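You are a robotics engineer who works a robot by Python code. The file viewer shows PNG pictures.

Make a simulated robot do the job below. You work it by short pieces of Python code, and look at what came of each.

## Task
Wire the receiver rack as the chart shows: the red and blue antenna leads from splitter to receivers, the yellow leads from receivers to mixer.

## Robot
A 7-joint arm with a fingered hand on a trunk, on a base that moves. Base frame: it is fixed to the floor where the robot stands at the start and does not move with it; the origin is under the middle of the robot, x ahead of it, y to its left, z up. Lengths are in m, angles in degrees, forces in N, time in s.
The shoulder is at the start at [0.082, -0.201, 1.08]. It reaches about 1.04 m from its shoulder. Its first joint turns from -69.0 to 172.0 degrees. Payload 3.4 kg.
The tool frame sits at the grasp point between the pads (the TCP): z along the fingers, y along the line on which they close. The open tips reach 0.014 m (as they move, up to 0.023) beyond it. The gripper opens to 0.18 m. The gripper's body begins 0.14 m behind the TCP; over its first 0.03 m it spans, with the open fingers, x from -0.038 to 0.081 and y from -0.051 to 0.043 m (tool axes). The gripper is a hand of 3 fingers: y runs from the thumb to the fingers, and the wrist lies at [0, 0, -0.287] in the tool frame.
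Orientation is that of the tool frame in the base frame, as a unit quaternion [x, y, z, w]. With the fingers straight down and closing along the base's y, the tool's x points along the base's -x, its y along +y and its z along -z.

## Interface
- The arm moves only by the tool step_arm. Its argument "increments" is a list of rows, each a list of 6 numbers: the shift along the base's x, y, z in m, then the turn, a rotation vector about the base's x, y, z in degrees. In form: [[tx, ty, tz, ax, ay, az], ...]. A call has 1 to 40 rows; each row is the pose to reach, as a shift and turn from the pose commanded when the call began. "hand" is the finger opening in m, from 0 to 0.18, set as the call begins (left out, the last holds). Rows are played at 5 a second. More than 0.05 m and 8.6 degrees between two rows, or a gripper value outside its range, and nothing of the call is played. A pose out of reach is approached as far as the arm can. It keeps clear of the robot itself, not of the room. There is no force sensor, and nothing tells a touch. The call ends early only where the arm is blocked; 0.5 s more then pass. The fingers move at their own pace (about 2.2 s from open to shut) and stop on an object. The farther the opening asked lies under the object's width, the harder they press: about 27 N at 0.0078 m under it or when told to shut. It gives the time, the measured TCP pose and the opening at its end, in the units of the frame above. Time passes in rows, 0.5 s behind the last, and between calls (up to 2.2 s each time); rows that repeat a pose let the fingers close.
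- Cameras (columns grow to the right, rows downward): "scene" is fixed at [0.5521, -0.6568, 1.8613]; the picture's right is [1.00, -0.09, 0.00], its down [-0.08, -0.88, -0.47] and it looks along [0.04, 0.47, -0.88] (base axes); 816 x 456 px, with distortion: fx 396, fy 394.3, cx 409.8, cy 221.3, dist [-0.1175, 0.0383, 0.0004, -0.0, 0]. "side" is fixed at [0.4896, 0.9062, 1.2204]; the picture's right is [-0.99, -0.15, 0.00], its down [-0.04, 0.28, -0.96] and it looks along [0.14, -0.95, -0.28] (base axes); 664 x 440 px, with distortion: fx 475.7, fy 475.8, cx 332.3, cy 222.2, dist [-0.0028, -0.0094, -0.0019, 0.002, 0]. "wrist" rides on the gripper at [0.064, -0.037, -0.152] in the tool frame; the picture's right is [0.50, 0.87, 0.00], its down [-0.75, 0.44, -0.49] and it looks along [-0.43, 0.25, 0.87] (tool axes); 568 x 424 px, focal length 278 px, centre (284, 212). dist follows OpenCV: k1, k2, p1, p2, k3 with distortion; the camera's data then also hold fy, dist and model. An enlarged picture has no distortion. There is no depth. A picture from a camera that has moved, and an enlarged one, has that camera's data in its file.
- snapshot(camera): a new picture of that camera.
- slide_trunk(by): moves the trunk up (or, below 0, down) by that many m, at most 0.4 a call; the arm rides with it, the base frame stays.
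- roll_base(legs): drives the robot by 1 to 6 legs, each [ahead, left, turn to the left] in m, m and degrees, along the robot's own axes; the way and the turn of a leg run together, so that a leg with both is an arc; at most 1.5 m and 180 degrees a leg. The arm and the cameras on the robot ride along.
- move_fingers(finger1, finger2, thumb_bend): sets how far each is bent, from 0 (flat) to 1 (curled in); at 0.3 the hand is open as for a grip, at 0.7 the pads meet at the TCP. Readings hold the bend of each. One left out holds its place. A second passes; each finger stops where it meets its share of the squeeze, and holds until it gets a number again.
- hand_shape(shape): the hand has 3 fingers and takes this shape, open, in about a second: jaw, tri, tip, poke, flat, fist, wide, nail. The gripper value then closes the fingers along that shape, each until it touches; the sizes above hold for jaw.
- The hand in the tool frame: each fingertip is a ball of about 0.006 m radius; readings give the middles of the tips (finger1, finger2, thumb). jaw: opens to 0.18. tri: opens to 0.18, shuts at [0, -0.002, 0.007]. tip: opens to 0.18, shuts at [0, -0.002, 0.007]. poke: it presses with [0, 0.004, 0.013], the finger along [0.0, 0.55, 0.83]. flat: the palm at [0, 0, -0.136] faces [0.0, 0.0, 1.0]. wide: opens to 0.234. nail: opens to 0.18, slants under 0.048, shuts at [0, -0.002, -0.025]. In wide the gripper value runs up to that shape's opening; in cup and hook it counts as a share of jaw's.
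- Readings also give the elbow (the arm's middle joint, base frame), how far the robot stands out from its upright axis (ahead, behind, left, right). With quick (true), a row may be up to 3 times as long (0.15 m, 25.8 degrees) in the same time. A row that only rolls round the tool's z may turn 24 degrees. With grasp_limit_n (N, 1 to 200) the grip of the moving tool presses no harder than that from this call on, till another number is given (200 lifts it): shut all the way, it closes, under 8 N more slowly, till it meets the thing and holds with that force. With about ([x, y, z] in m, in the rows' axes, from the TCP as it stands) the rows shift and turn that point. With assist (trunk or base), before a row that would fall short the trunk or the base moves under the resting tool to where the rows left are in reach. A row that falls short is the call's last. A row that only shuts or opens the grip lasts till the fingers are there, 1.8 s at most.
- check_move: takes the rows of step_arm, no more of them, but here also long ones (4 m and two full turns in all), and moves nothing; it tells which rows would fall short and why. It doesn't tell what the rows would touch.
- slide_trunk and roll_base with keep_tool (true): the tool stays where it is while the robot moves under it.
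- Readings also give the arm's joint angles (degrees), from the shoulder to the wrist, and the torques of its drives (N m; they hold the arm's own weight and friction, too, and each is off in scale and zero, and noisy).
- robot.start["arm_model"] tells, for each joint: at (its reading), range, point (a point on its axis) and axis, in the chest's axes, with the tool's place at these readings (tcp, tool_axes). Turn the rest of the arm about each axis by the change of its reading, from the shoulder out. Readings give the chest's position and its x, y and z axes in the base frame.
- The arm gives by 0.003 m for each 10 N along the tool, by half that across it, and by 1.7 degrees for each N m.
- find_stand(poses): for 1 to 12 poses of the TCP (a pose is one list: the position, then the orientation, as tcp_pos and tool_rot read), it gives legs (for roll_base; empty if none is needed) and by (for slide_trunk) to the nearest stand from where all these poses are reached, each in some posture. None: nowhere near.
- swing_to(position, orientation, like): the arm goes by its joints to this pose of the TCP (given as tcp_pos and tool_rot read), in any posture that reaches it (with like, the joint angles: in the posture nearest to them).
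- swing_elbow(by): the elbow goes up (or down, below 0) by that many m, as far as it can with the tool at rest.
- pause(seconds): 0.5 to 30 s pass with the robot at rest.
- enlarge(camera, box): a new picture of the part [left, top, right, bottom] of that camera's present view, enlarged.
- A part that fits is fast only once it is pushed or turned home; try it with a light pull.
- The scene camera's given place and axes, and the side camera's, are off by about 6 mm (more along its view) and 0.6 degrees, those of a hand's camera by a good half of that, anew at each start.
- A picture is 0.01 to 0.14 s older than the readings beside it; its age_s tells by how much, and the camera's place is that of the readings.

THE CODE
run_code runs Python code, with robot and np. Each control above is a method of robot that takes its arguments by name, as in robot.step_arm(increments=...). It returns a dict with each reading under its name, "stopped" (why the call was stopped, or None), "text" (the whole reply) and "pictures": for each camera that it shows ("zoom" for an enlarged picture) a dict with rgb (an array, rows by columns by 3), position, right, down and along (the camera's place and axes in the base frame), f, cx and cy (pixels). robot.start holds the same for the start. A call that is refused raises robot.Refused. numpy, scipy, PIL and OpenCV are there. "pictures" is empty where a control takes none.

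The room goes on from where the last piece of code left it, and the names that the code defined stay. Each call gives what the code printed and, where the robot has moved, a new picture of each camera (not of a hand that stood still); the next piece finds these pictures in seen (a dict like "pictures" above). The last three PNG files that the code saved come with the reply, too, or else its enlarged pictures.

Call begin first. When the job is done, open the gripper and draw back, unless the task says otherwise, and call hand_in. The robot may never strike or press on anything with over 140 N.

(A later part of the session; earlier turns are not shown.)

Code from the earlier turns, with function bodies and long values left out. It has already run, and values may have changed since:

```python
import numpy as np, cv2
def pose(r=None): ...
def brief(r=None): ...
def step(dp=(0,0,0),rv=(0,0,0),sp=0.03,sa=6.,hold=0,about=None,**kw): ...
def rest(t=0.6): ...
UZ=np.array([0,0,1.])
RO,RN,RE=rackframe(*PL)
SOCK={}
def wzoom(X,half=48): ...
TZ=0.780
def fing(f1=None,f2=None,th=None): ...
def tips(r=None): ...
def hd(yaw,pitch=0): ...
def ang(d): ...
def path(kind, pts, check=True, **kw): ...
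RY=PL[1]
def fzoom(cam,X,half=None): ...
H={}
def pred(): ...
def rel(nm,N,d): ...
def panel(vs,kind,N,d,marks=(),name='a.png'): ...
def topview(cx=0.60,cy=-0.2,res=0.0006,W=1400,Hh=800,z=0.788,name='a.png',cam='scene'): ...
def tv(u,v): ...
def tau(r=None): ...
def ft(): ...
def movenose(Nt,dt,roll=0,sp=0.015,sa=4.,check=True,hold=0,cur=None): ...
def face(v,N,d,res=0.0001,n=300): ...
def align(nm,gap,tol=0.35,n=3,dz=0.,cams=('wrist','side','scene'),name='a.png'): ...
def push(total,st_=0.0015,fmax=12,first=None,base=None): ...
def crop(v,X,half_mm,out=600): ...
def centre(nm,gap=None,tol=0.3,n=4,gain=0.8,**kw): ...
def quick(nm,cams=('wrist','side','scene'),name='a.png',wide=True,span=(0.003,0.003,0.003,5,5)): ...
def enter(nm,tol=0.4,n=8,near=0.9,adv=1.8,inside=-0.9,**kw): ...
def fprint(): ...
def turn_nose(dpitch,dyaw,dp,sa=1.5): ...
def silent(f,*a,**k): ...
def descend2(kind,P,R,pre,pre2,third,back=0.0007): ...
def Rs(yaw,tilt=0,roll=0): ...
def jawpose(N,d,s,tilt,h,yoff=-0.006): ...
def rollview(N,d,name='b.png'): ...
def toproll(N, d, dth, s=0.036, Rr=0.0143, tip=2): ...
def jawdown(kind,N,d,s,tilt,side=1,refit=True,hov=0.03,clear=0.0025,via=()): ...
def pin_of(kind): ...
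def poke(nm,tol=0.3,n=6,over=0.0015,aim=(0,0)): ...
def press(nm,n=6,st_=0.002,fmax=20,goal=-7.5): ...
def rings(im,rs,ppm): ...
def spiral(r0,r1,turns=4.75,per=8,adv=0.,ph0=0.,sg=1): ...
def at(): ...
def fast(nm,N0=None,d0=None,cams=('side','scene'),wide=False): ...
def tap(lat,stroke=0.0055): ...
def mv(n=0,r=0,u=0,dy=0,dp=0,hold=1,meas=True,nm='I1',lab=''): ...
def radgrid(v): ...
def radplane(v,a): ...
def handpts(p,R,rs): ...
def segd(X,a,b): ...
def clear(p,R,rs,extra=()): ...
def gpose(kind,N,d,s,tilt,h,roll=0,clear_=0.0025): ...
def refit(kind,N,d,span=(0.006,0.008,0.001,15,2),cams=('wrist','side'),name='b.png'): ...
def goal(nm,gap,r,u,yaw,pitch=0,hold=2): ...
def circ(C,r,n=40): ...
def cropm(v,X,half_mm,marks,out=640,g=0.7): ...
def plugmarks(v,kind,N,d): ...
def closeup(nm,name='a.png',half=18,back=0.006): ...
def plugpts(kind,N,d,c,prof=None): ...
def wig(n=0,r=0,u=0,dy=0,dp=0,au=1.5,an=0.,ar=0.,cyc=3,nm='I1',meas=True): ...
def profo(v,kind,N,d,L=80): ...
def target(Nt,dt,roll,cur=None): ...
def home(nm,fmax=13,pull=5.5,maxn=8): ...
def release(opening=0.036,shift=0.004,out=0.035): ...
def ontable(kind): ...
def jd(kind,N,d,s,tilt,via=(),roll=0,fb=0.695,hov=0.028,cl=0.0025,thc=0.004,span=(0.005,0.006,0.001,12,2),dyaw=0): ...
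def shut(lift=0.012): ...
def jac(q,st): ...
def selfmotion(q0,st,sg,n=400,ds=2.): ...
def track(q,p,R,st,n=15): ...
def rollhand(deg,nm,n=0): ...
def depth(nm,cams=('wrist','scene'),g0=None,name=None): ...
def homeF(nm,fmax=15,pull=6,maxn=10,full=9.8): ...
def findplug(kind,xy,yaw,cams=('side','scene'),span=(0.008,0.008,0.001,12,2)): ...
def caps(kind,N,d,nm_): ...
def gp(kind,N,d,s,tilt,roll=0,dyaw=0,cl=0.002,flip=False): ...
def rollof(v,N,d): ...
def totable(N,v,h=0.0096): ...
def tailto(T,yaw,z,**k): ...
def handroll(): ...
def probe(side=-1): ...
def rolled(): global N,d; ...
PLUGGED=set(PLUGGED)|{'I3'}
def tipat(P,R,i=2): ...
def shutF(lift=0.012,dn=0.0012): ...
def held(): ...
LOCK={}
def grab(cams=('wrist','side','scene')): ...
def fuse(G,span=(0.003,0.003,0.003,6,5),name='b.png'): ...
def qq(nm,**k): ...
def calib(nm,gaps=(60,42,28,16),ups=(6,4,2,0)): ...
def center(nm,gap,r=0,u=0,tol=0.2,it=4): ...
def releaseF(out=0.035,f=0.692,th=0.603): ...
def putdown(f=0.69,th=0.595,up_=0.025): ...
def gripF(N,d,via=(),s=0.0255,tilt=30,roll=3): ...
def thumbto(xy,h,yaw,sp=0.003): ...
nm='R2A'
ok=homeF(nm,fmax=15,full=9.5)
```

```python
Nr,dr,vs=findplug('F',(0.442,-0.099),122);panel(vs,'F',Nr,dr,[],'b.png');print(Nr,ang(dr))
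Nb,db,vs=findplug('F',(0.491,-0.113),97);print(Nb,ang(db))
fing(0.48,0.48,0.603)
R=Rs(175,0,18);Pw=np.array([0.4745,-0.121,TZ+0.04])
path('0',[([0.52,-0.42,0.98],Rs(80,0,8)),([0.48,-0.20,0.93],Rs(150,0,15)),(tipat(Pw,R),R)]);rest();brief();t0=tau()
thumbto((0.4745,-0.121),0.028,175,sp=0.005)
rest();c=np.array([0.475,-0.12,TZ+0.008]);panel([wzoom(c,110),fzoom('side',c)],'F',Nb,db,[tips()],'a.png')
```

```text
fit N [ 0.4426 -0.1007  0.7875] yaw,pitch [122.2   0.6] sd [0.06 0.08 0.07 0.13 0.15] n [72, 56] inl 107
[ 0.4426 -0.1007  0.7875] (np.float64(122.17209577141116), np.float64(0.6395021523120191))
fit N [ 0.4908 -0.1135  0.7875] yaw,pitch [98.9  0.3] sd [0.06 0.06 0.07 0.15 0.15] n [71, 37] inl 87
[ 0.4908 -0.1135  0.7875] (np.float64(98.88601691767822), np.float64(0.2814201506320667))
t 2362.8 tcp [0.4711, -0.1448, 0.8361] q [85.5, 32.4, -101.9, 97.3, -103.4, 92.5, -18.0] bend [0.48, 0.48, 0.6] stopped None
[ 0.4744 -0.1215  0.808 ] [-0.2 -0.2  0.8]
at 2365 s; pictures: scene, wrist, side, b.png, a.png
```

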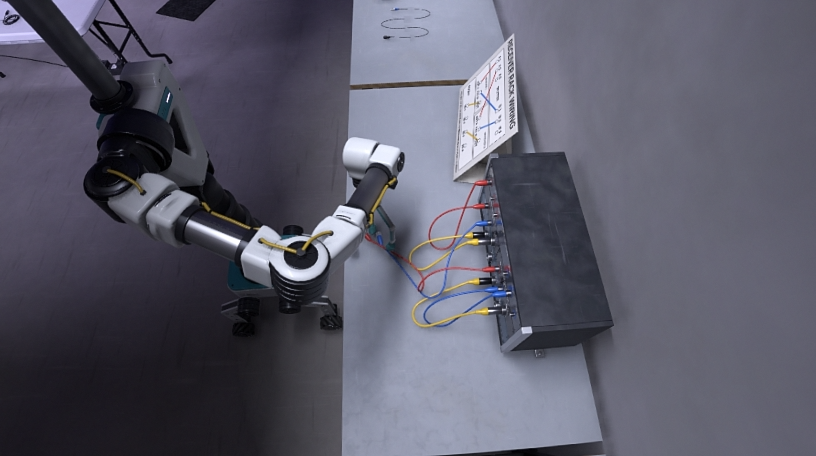

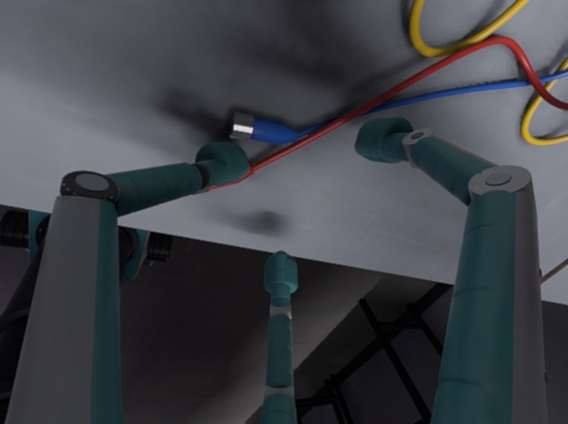

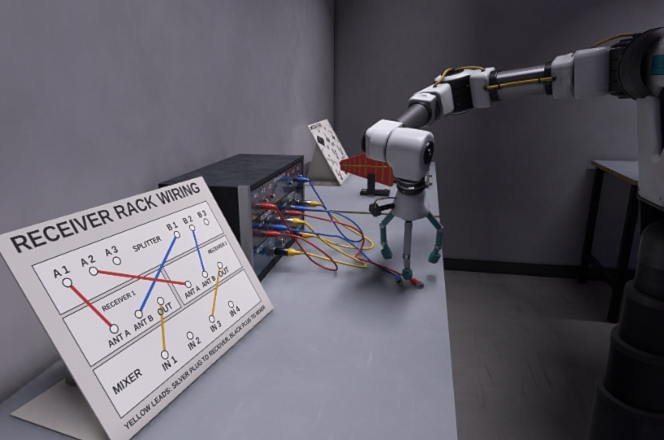

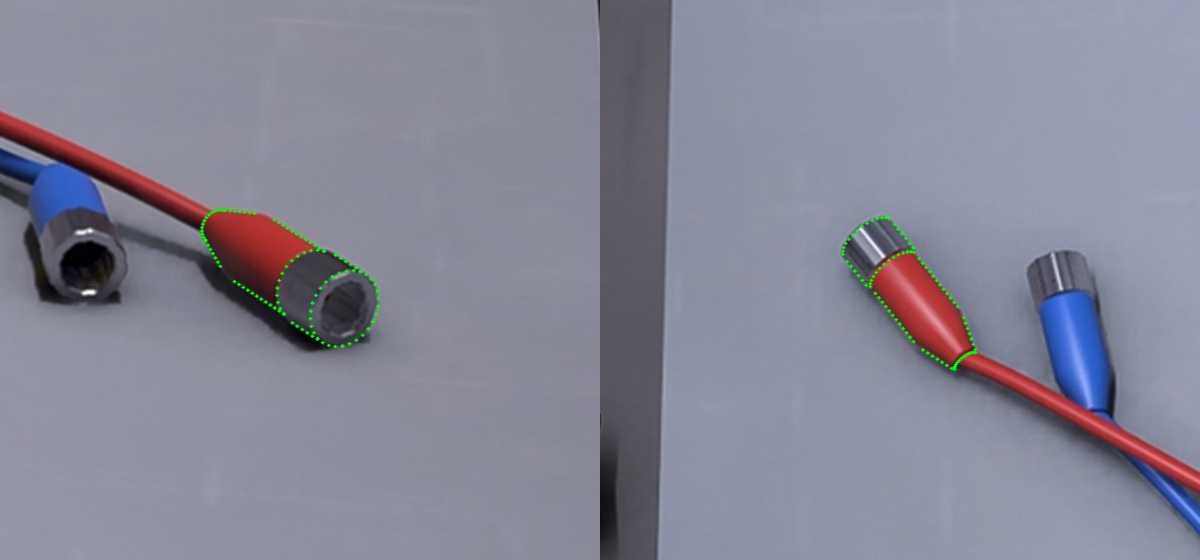

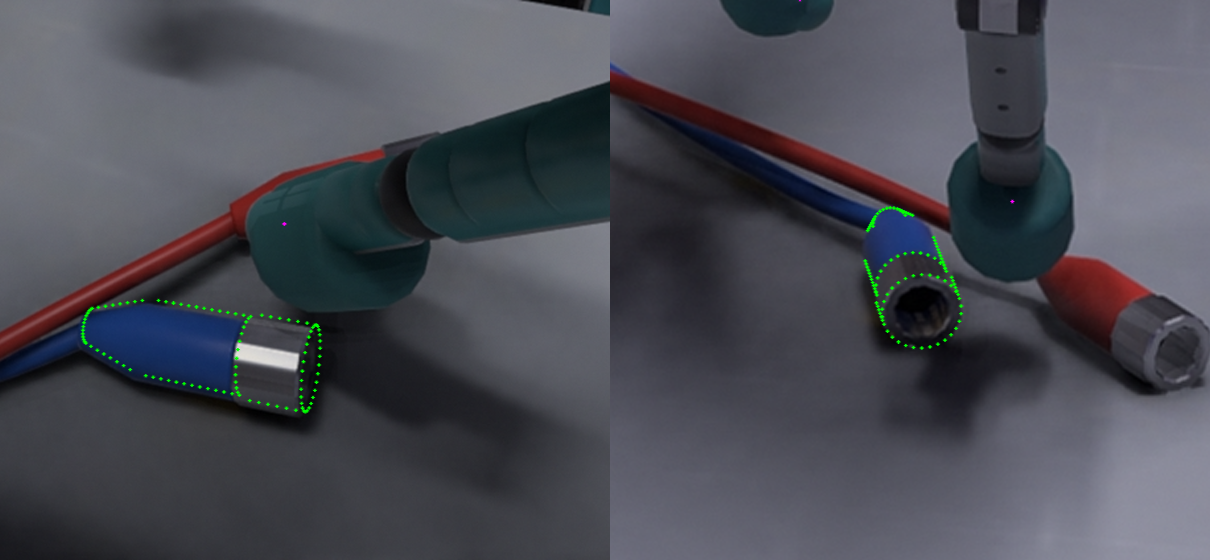

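```python
thumbto((0.471,-0.124),0.0155,175,sp=0.003)
thumbto((0.497,-0.125),0.015,170,sp=0.002)
step([-0.004,0,0.03],sp=0.006);rest()
Nr,dr=refit('F',np.array([0.436,-0.107,TZ+0.0078]),hd(130),span=(0.012,0.012,0.001,15,2),cams=('side','scene'));print(Nr,ang(dr))
```

```text
[ 0.4705 -0.1247  0.7945] [ 0.3 -0.3  0.9]
[ 0.4981 -0.1257  0.7964] [-0.4  0.   0.2]
fit N [ 0.4425 -0.1011  0.7873] yaw,pitch [123.2   0.5] sd [0.05 0.08 0.08 0.13 0.14] n [78, 27] inl 95
[ 0.4425 -0.1011  0.7873] (np.float64(123.19073312405065), np.float64(0.49794941812017096))
at 2372 s; pictures: scene, wrist, side, b.png
```

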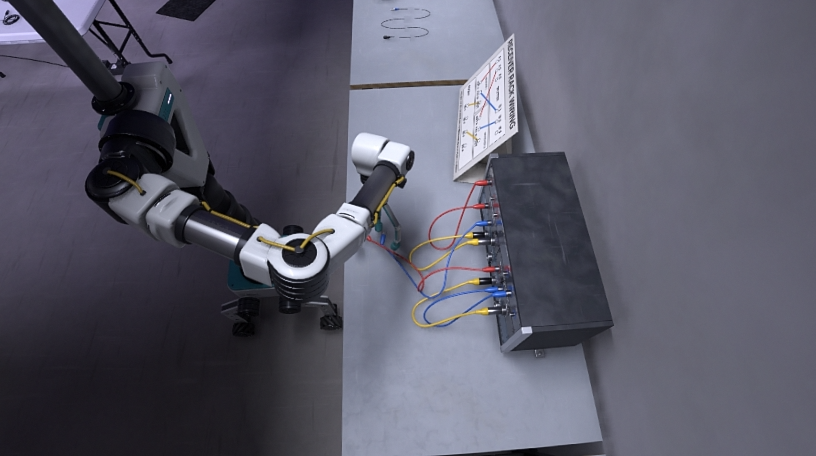

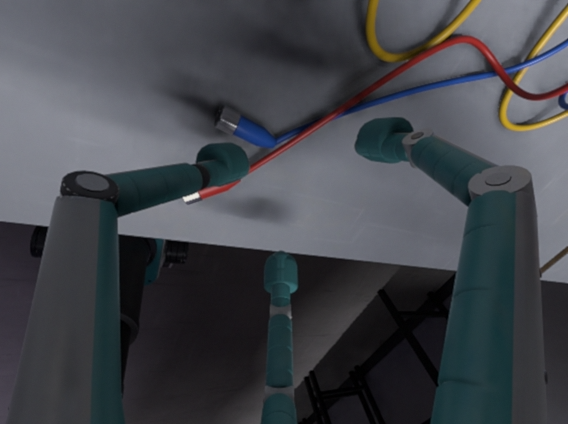

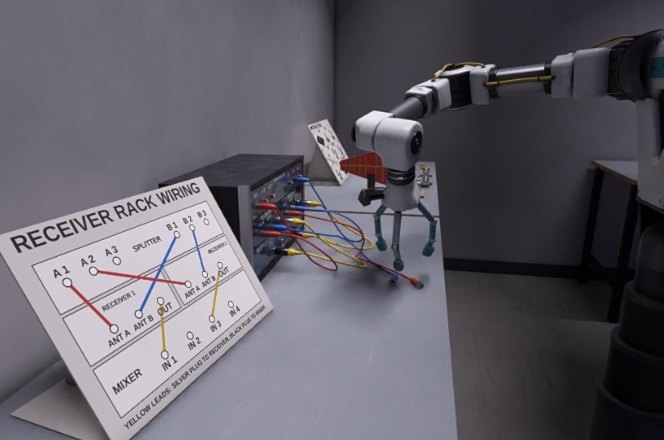

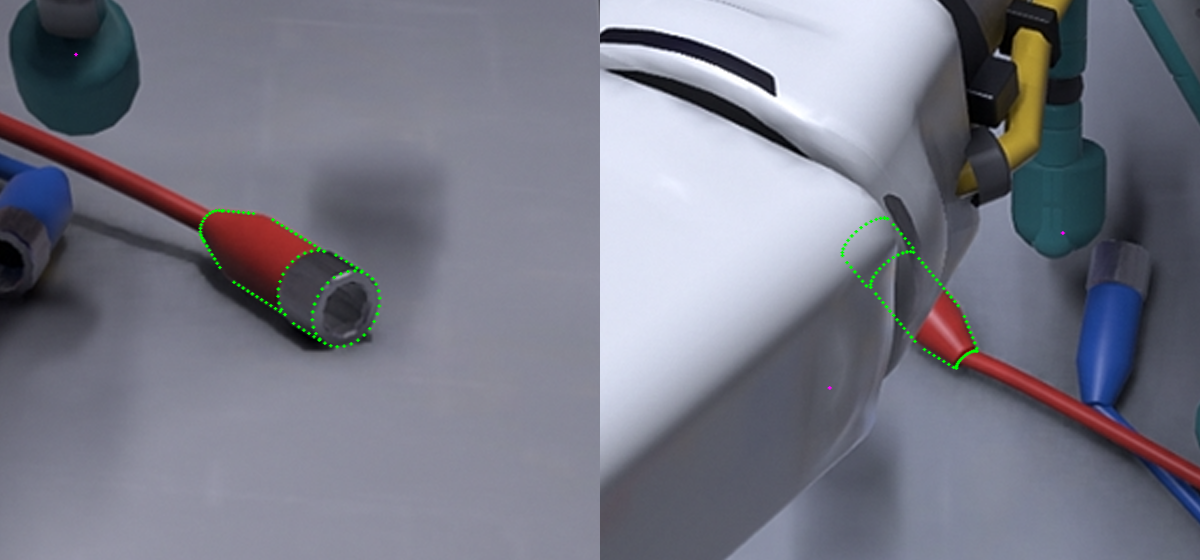

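```python
Nb,db=refit('F',np.array([0.507,-0.111,TZ+0.0078]),hd(75),span=(0.006,0.006,0.001,10,2),cams=('side','scene'),name='c.png');print(Nb,ang(db))
R=Rs(ang(dr)[0],30,3);P=Nr-dr*0.0255;P[2]=TZ+0.009;p=P-R@np.array([0,-0.013,0.007])
c=clear(p,R,(0.006,0.007,0.029),extra=[('other',Nb,Nb-db*0.036,0.0076)]);print(c)
if c['other']>1:
    step([0,0,0.03],sp=0.01)
    r=gripF(Nr,hd(ang(dr)[0]));print(r);held();brief()
```

```text
fit N [ 0.5079 -0.1124  0.7876] yaw,pitch [77.7  0.7] sd [0.07 0.06 0.11 0.15 0.2 ] n [71, 45] inl 84
[ 0.5079 -0.1124  0.7876] (np.float64(77.70846890210159), np.float64(0.7231702069183649))
{'other': 4.4, 'R1Oc': 104.3, 'I1c': 136.4, 'I3c': 141.9}
t 2379.5 tcp [0.4474, -0.1313, 0.8275] q [69.9, 50.9, -88.8, 87.8, -72.3, 75.7, -2.2] bend [0.7, 0.7, 0.6] stopped None
fit N [ 0.4447 -0.1025  0.7884] yaw,pitch [123.4  -0. ] sd [0.41 0.46 0.45 0.12 0.37] n [60] inl 65
down 6.4 F [ 0.4 -0.8  3.4] tips h [ 7.6 12.5  8.8]
fit N [ 0.4445 -0.1027  0.7873] yaw,pitch [123.5  -0.1] sd [0.39 0.43 0.32 0.15 0.28] n [75] inl 75
  tips (s,left,up) f1 [30.5, 15.9, -0.7] f2 [20.7, 15.7, 4.2] th [26.7, -15.4, 0.4] rel tilt 29.9 t 2387.0
  t 2387.0 [0.7, 0.7, 0.6] [[4.8, 3.0, 7.0], [-6.1, 3.0, 7.7], [0.2, -28.2, 6.6]] pair 31.5 h [ 6.7 11.5  7.8]
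  t 2388.8 [0.71, 0.71, 0.63] [[3.1, 1.9, 6.3], [-2.4, 1.8, 8.0], [0.2, -18.5, 5.1]] pair 20.6 h [6.  7.2 7.5]
fit N [ 0.4418 -0.1021  0.7992] yaw,pitch [119.5   2.1] sd [0.07 0.1  0.08 0.19 0.23] n [18, 31] inl 49
  tips (s,left,up) f1 [33.3, 9.6, 2.2] f2 [26.3, 10.2, 3.1] th [29.2, -11.1, 3.7] rel tilt 27.5 t 2391.3
  t 2391.3 [0.71, 0.71, 0.63] [[3.6, 1.7, 5.8], [-3.1, 1.9, 8.3], [0.1, -19.1, 4.7]] pair 21.1 h [20.2 21.3 21.9]
(array([ 0.4418, -0.1021,  0.7992]), array([-0.4921,  0.8698,  0.036 ]))
   pair 20.9 t 
t 2391.3 tcp [0.4514, -0.1346, 0.8069] q [69.4, 49.9, -90.4, 85.8, -72.7, 74.2, -4.2] bend [0.71, 0.71, 0.63] stopped None
at 2391 s; pictures: scene, wrist, side, c.png, b.png, a.png
```

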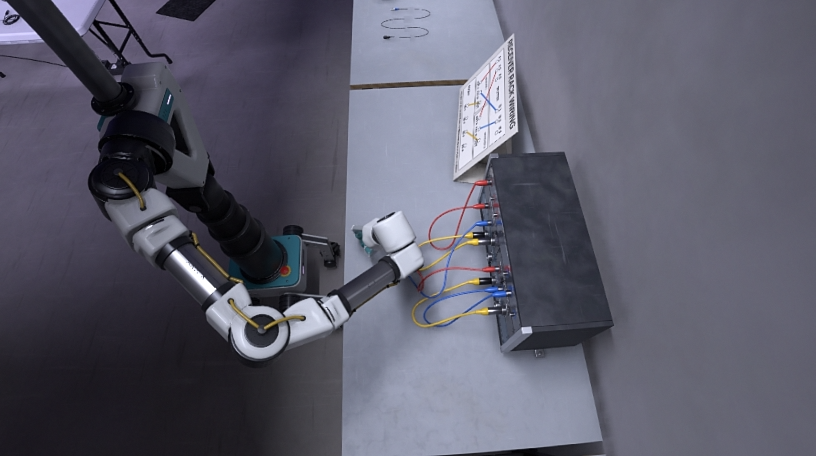

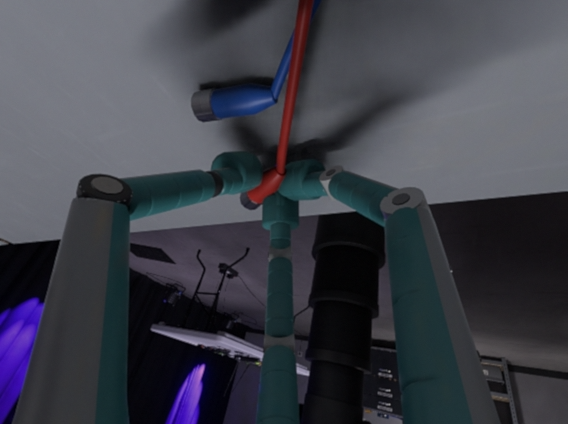

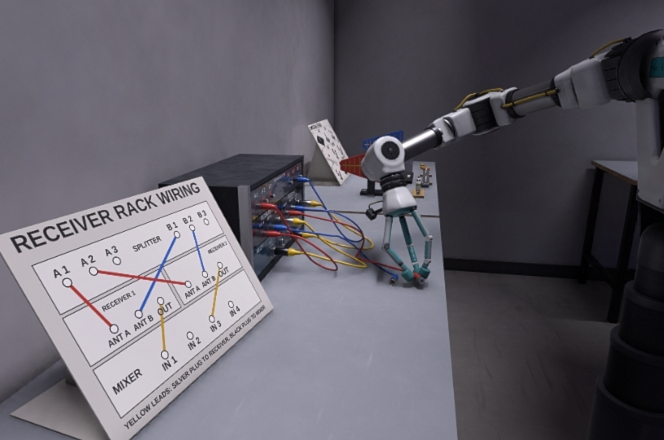

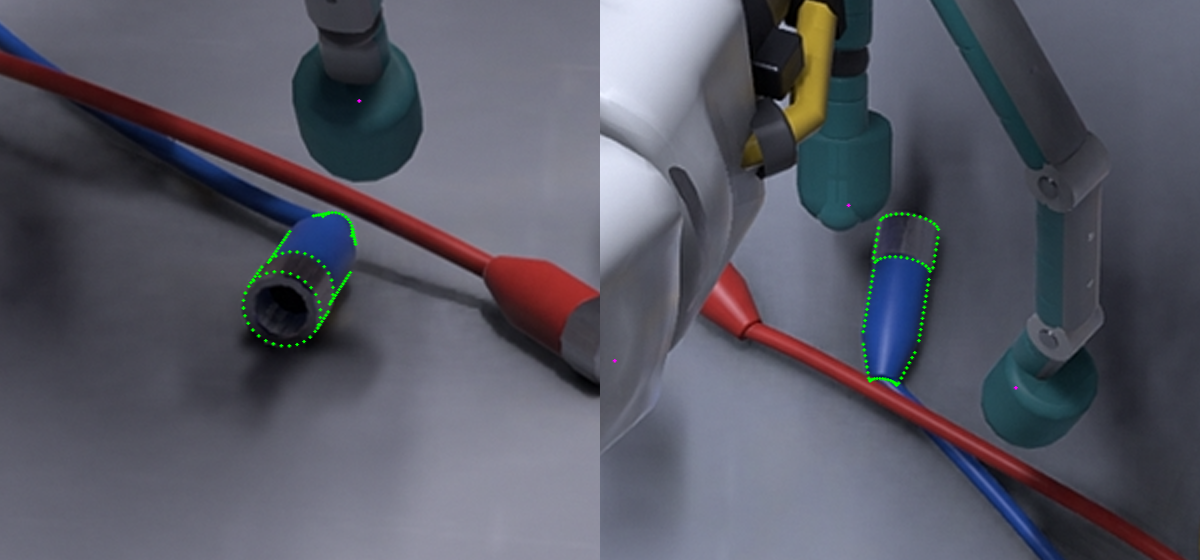

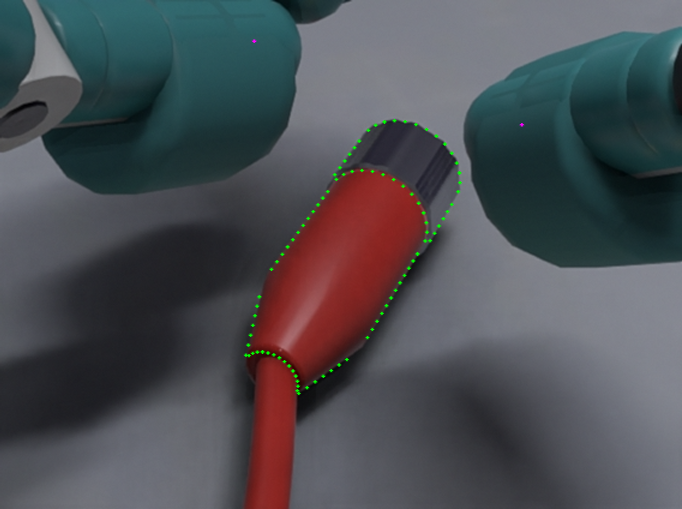

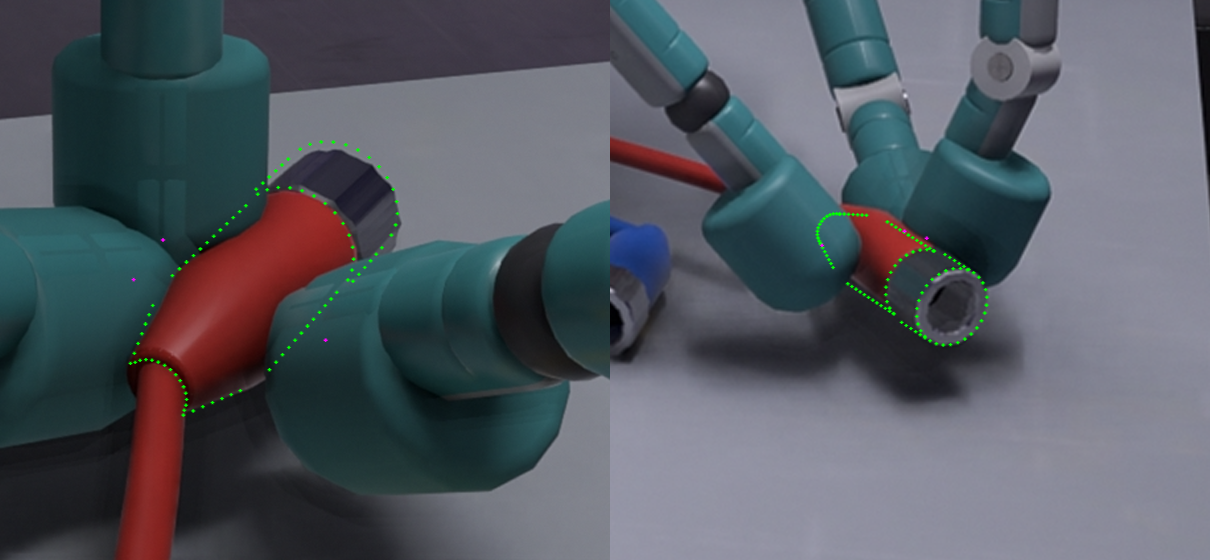

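```python
nm='A2'
tailto((0.47,-0.135),119,0.88,sp=0.010,sa=5);held()
tailto((0.54,-0.11),100,0.99,sp=0.010,sa=5);held();rest()
tailto((0.62,-0.11),RY,0.99,sp=0.010,sa=5);held();rest();brief()
```

```text
pair 20.9 t 
   pair 20.9 t 
   pair 20.9 t 
t 2404.3 tcp [0.6301, -0.1018, 0.9983] q [98.3, 41.9, -92.3, 101.0, -107.7, 74.3, 151.0] bend [0.71, 0.71, 0.63] stopped None
at 2404 s; pictures: scene, wrist, side
```

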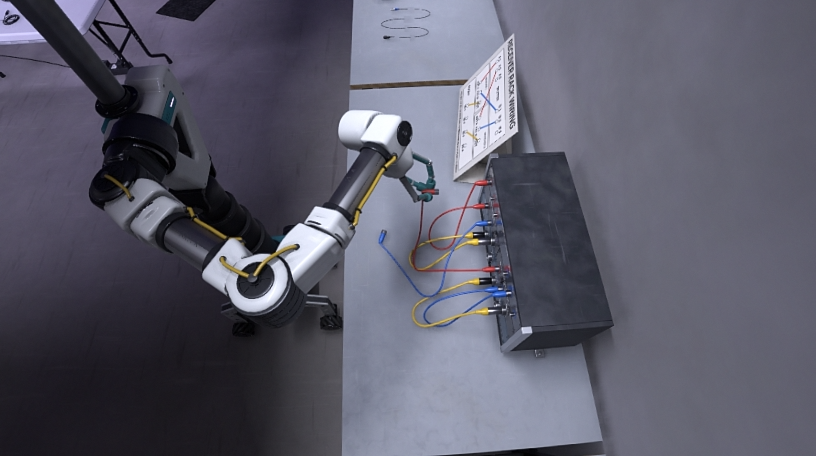

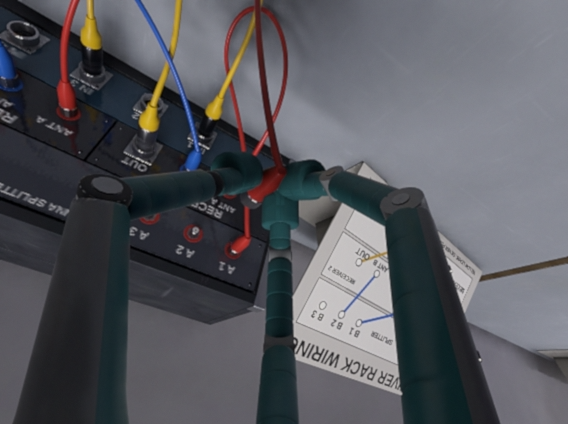

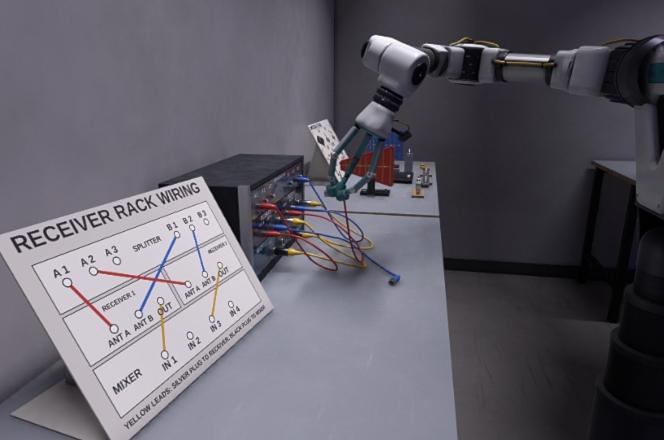

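```python
print(handroll())
for ro in(-5,0,5,10,15): print(ro,clear(*target(SOCK[nm]+RN*0.0105,hd(RY),ro),(0.003,0.005,0.018)),clear(*target(SOCK[nm]+RN*0.0105,hd(RY),ro),(0.009,0.009,0.028)))
LOCK['on']=False
G=[]
for g,u in zip((75,58,42),(12,8,4)):
    N,d=pred();step(SOCK[nm]-RN*g*1e-3+UZ*u*1e-3-N,sp=0.008,hold=1);G.append(grab())
H['G']=G;N,d=fuse(G,span=(0.004,0.003,0.002,3,3));print(rel(nm,N,d));held()
```

```text
2.9
-5 {'A2': 5.8, 'rack': 7.2, 'A1': 14.7, 'A1c': 18.4} {'rack': 4.3, 'A2': 6.0, 'A1': 13.4, 'A3': 13.5}
0 {'A2': 5.8, 'rack': 7.2, 'A1': 16.5, 'A1c': 19.0} {'rack': 4.3, 'A2': 6.0, 'A3': 12.2, 'A1': 15.5}
5 {'A2': 5.8, 'rack': 7.2, 'A1': 16.8, 'A3': 18.6} {'rack': 4.3, 'A2': 6.0, 'A3': 11.4, 'A1': 15.6}
10 {'A2': 5.8, 'rack': 7.2, 'A1': 17.4, 'A3': 18.0} {'rack': 4.3, 'A2': 6.0, 'A3': 11.0, 'A1': 15.8}
15 {'A2': 5.8, 'rack': 7.2, 'A3': 17.5, 'A1': 18.1} {'rack': 4.3, 'A2': 6.0, 'A3': 11.1, 'A1': 16.1}
fit N [ 0.7545 -0.1302  0.966 ] yaw,pitch [-2.7 -5.1] sd [0.04 0.04 0.05 0.12 0.12] n [24, 13, 38, 28, 12, 33, 24, 12, 37] inl 192
  tips (s,left,up) f1 [32.0, 10.4, 0.6] f2 [25.0, 11.1, 2.1] th [28.0, -10.3, 2.6] rel tilt 32.3 t 2411.3
{'right': np.float64(1.38), 'up': np.float64(2.44), 'gap': np.float64(43.77), 'yaw': np.float64(-0.4), 'pitch': np.float64(-5.1)}
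   pair 20.9 t
at 2411 s; pictures: scene, wrist, side, b.png
```

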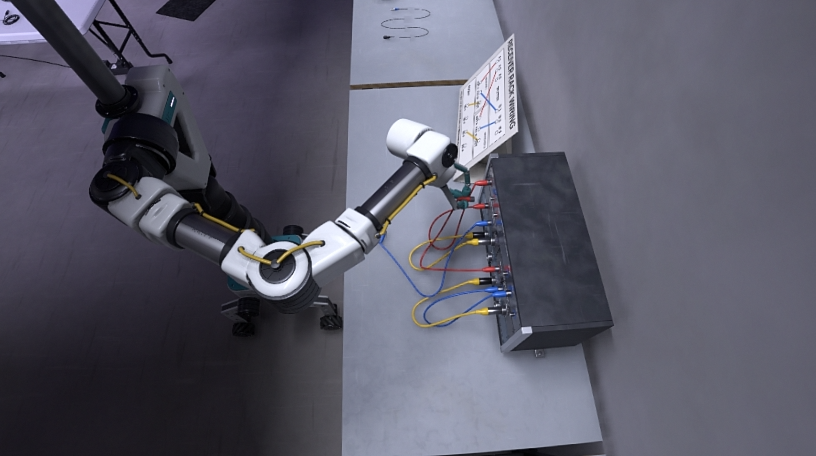

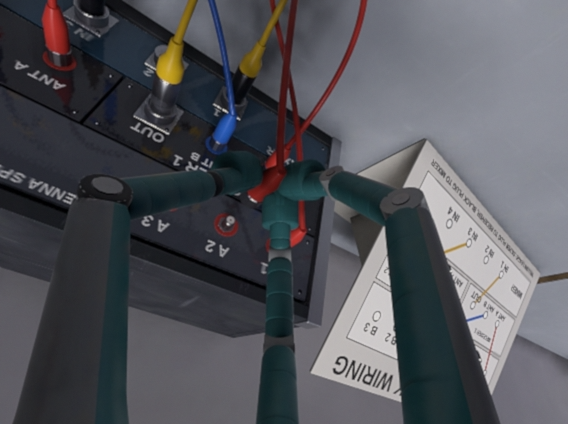

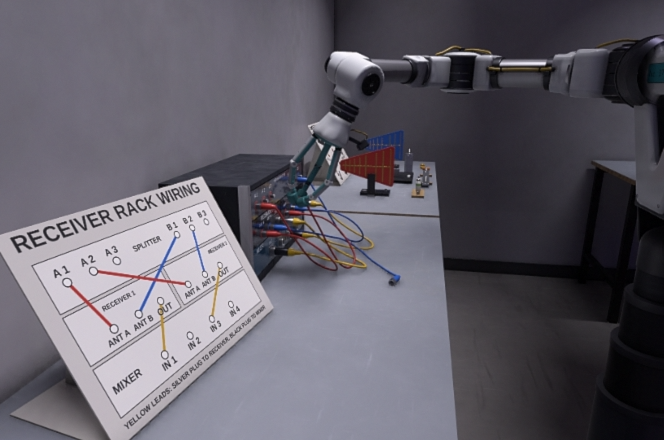

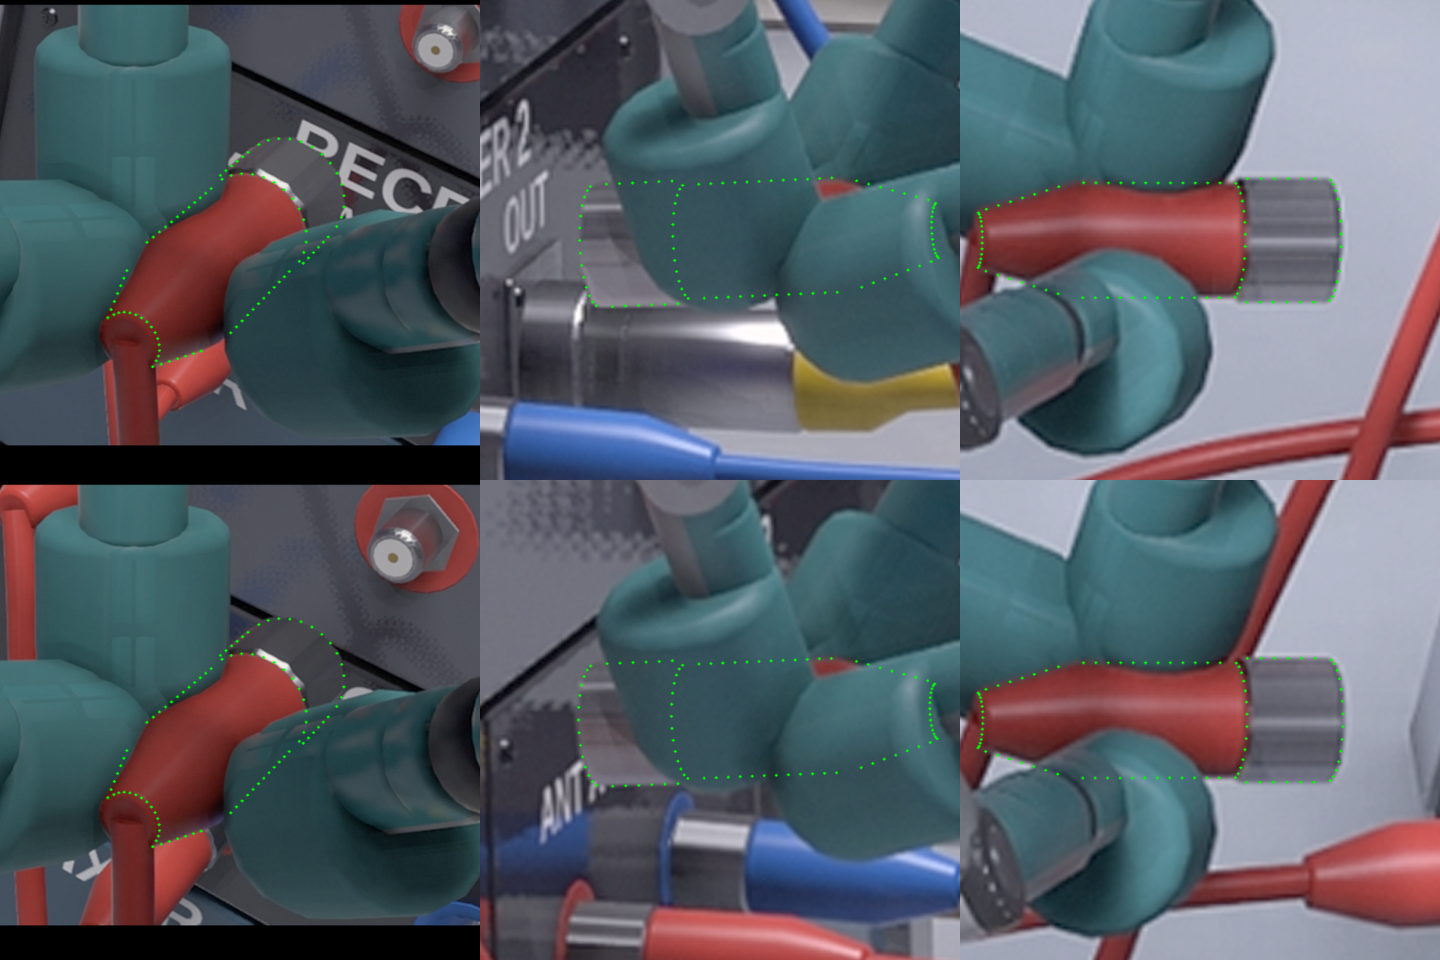

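```python
H['t0']=tau()
goal(nm,30,0,1.5,0,pitch=0.3)
goal(nm,17,0,0.5,0,pitch=0.3);
e=goal(nm,7,0,0.1,0,pitch=0.3); fprint();H['t0']=tau()
center(nm,2,r=0,u=0.1,tol=.3,it=1); center(nm,0.5,r=0,u=0.1,tol=.3,it=1)
closeup(nm,'b.png',half=14,back=0.002);print(clear(*pose(),(0.003,0.005,0.018)),handroll());brief()
```

```text
goal (30, 0, 1.5, 0)  L {'right': 0.48, 'up': 1.2, 'gap': 29.86, 'yaw': 0.1, 'pitch': 0.1}
goal (17, 0, 0.5, 0)  L {'right': 0.14, 'up': 0.71, 'gap': 17.04, 'yaw': -0.3, 'pitch': 0.3}
goal (7, 0, 0.1, 0)  L {'right': -0.16, 'up': 0.61, 'gap': 6.43, 'yaw': -0.2, 'pitch': 0.3}
   F(back,right,up) [ 0.4 -0.  -0.1] [[0.0036, 0.0017, 0.0058], [0.0001, -0.0191, 0.0047]]
 (np.float64(4.43), np.float64(0.16), np.float64(-0.51), 0, 0) [ 0.2 -0.1  0.1]  L {'right': -0.08, 'up': -0.43, 'gap': 3.1, 'yaw': -0.2, 'pitch': 0.3}
 (np.float64(2.6), np.float64(0.08), np.float64(0.53), 0, 0) [0.4 0.5 0.5]  L {'right': 0.18, 'up': 0.1, 'gap': 0.56, 'yaw': -0.3, 'pitch': 0.3}
{'A2': 14.6, 'A1': 15.3, 'A1c': 17.6, 'rack': 18.9} 2.5
t 2421.2 tcp [0.7656, -0.1206, 0.9703] q [93.4, 34.9, -92.1, 77.9, -110.7, 63.0, 137.0] bend [0.71, 0.71, 0.63] stopped None
at 2421 s; pictures: scene, wrist, side, b.png
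```

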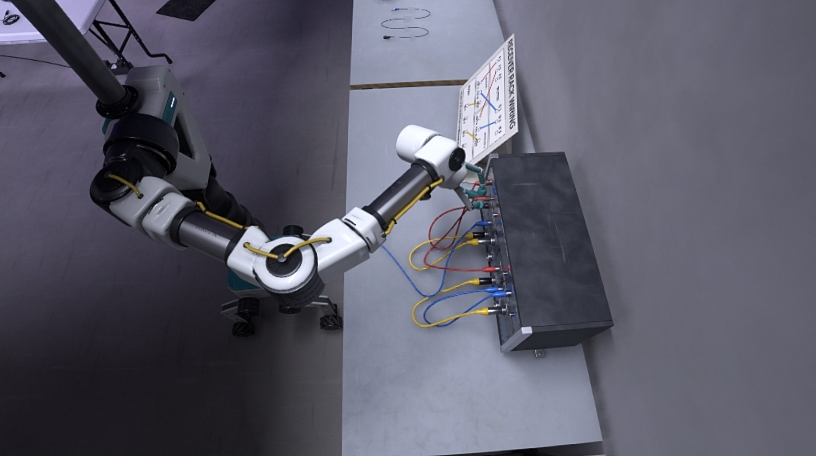

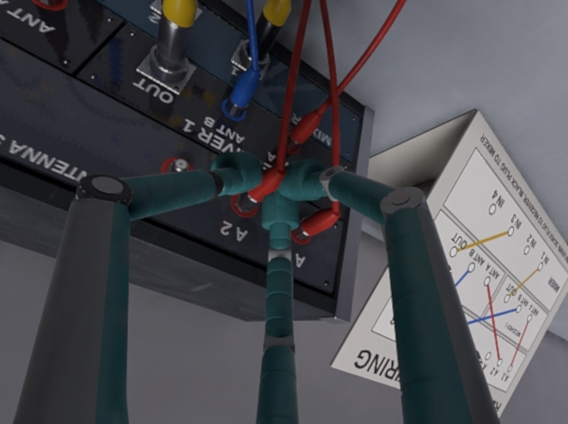

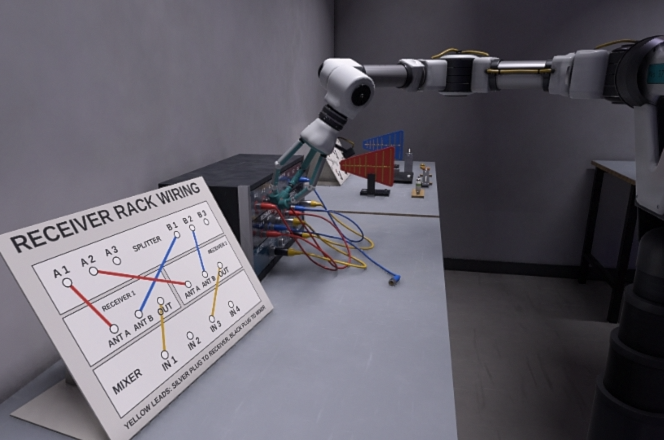

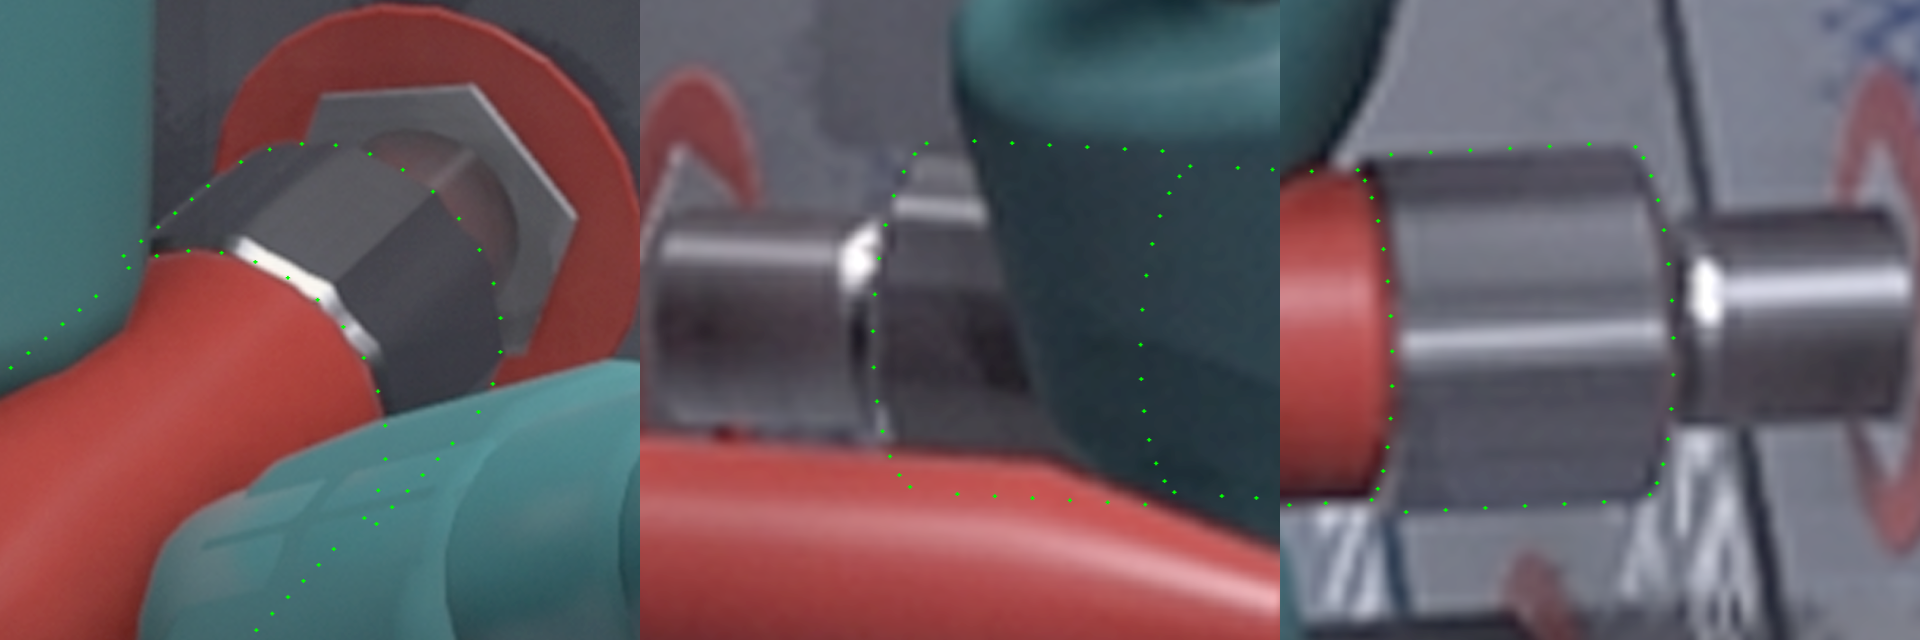

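```python
for i in range(3):
    e=mv(n=1.6,u=-0.1,nm=nm)
    if silent(fprint)[0]>7: break
closeup(nm,'b.png',half=14,back=0.002)
```

```text
(1.6, 0, -0.1, 0, 0) [1.2 0.5 0.4]  L {'right': 0.16, 'up': 0.05, 'gap': -1.2, 'yaw': -0.2, 'pitch': 0.3}
 (1.6, 0, -0.1, 0, 0) [ 2.1  0.3 -0.4]  L {'right': 0.17, 'up': 0.57, 'gap': -2.56, 'yaw': -0.3, 'pitch': 0.2}
 (1.6, 0, -0.1, 0, 0) [4.  0.7 0.4]  L {'right': 0.33, 'up': 0.36, 'gap': -3.53, 'yaw': -0.3, 'pitch': 0.2}
at 2425 s; pictures: scene, wrist, side, b.png
```

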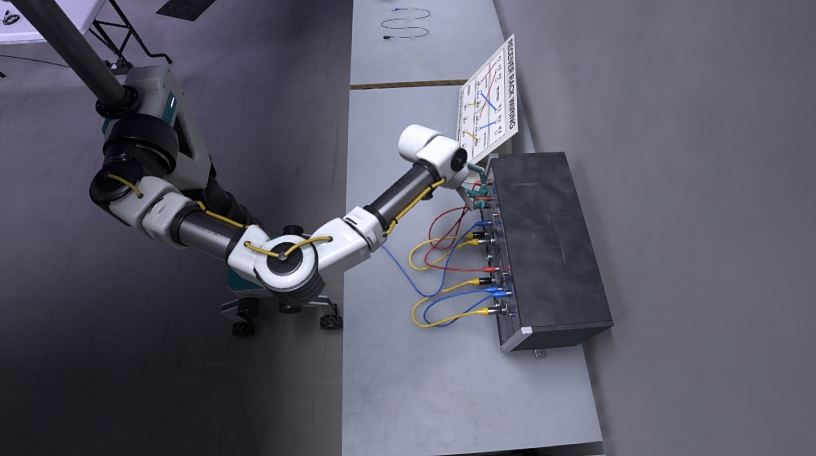

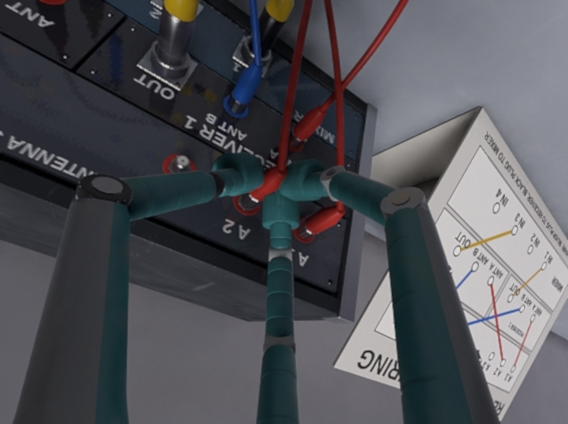

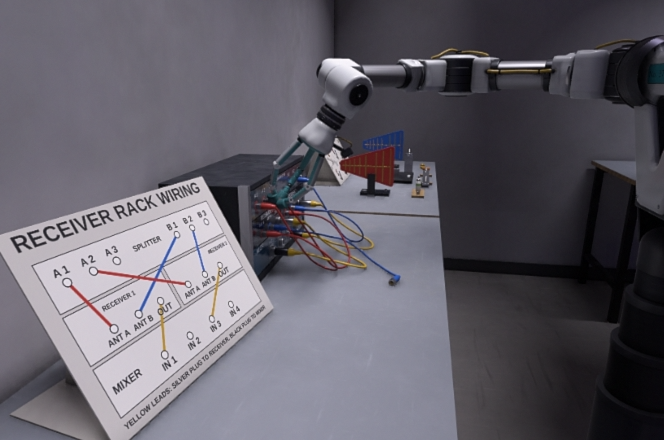

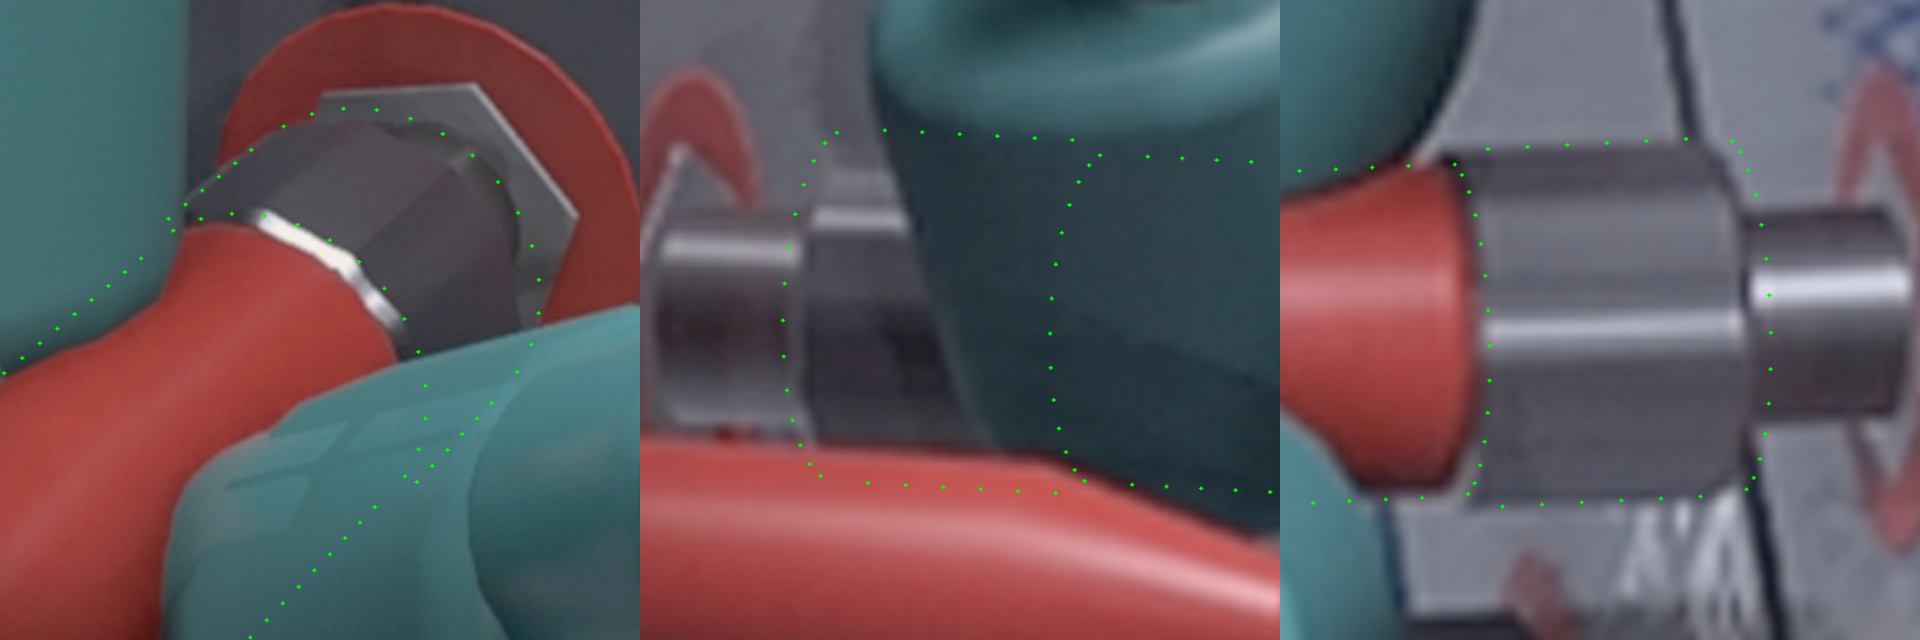

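```python
LOCK['on']=False
mv(n=0.5,u=-0.4,nm=nm,meas=False)
ok=homeF(nm,fmax=14.5,full=9.5);print(ok)
```

```text
(0.5, 0, -0.4, 0, 0) [4.8 1.  0.3]
 (2, 0, 0, 0, 0) [5.7 1.  0.8]
 (2, 0, 0, 0, 0) [7.9 1.8 0.7]
 (2, 0, 0, 0, 0) [11.   2.2  1.5]
 (2, 0, 0, 0, 0) [9.7 2.1 1.3]
 (2, 0, 0, 0, 0) [10.3  2.4  1.5]
 (2, 0, 0, 0, 0) [13.5  3.6  2.4]
 (2, 0, 0, 0, 0) [18.3  4.4  3.7]
pressed depth 10.1 {'A2': 4.2, 'rack': 4.6, 'A1': 14.0, 'A3': 16.1}
 (np.float64(-7.626391826389862), 0, 0, 0, 0) [3.  0.4 0.9]
 (-0.9, 0, 0, 0, 0) [-1.1 -0.7  2.4]
 (-0.9, 0, 0, 0, 0) [-2.8 -0.8  1.7]
 (-0.9, 0, 0, 0, 0) [-3.5 -1.1  1.3]
 (-0.9, 0, 0, 0, 0) [-5.2 -1.1  1.3]
 (-0.9, 0, 0, 0, 0) [-7.  -1.7  1.3]
pulled depth 9.78 HOLDS
 (np.float64(3.085028442567503), 0, 0, 0, 0) [-2.1 -0.4  2.1]
True
at 2438 s; pictures: scene, wrist, side, b.png
```

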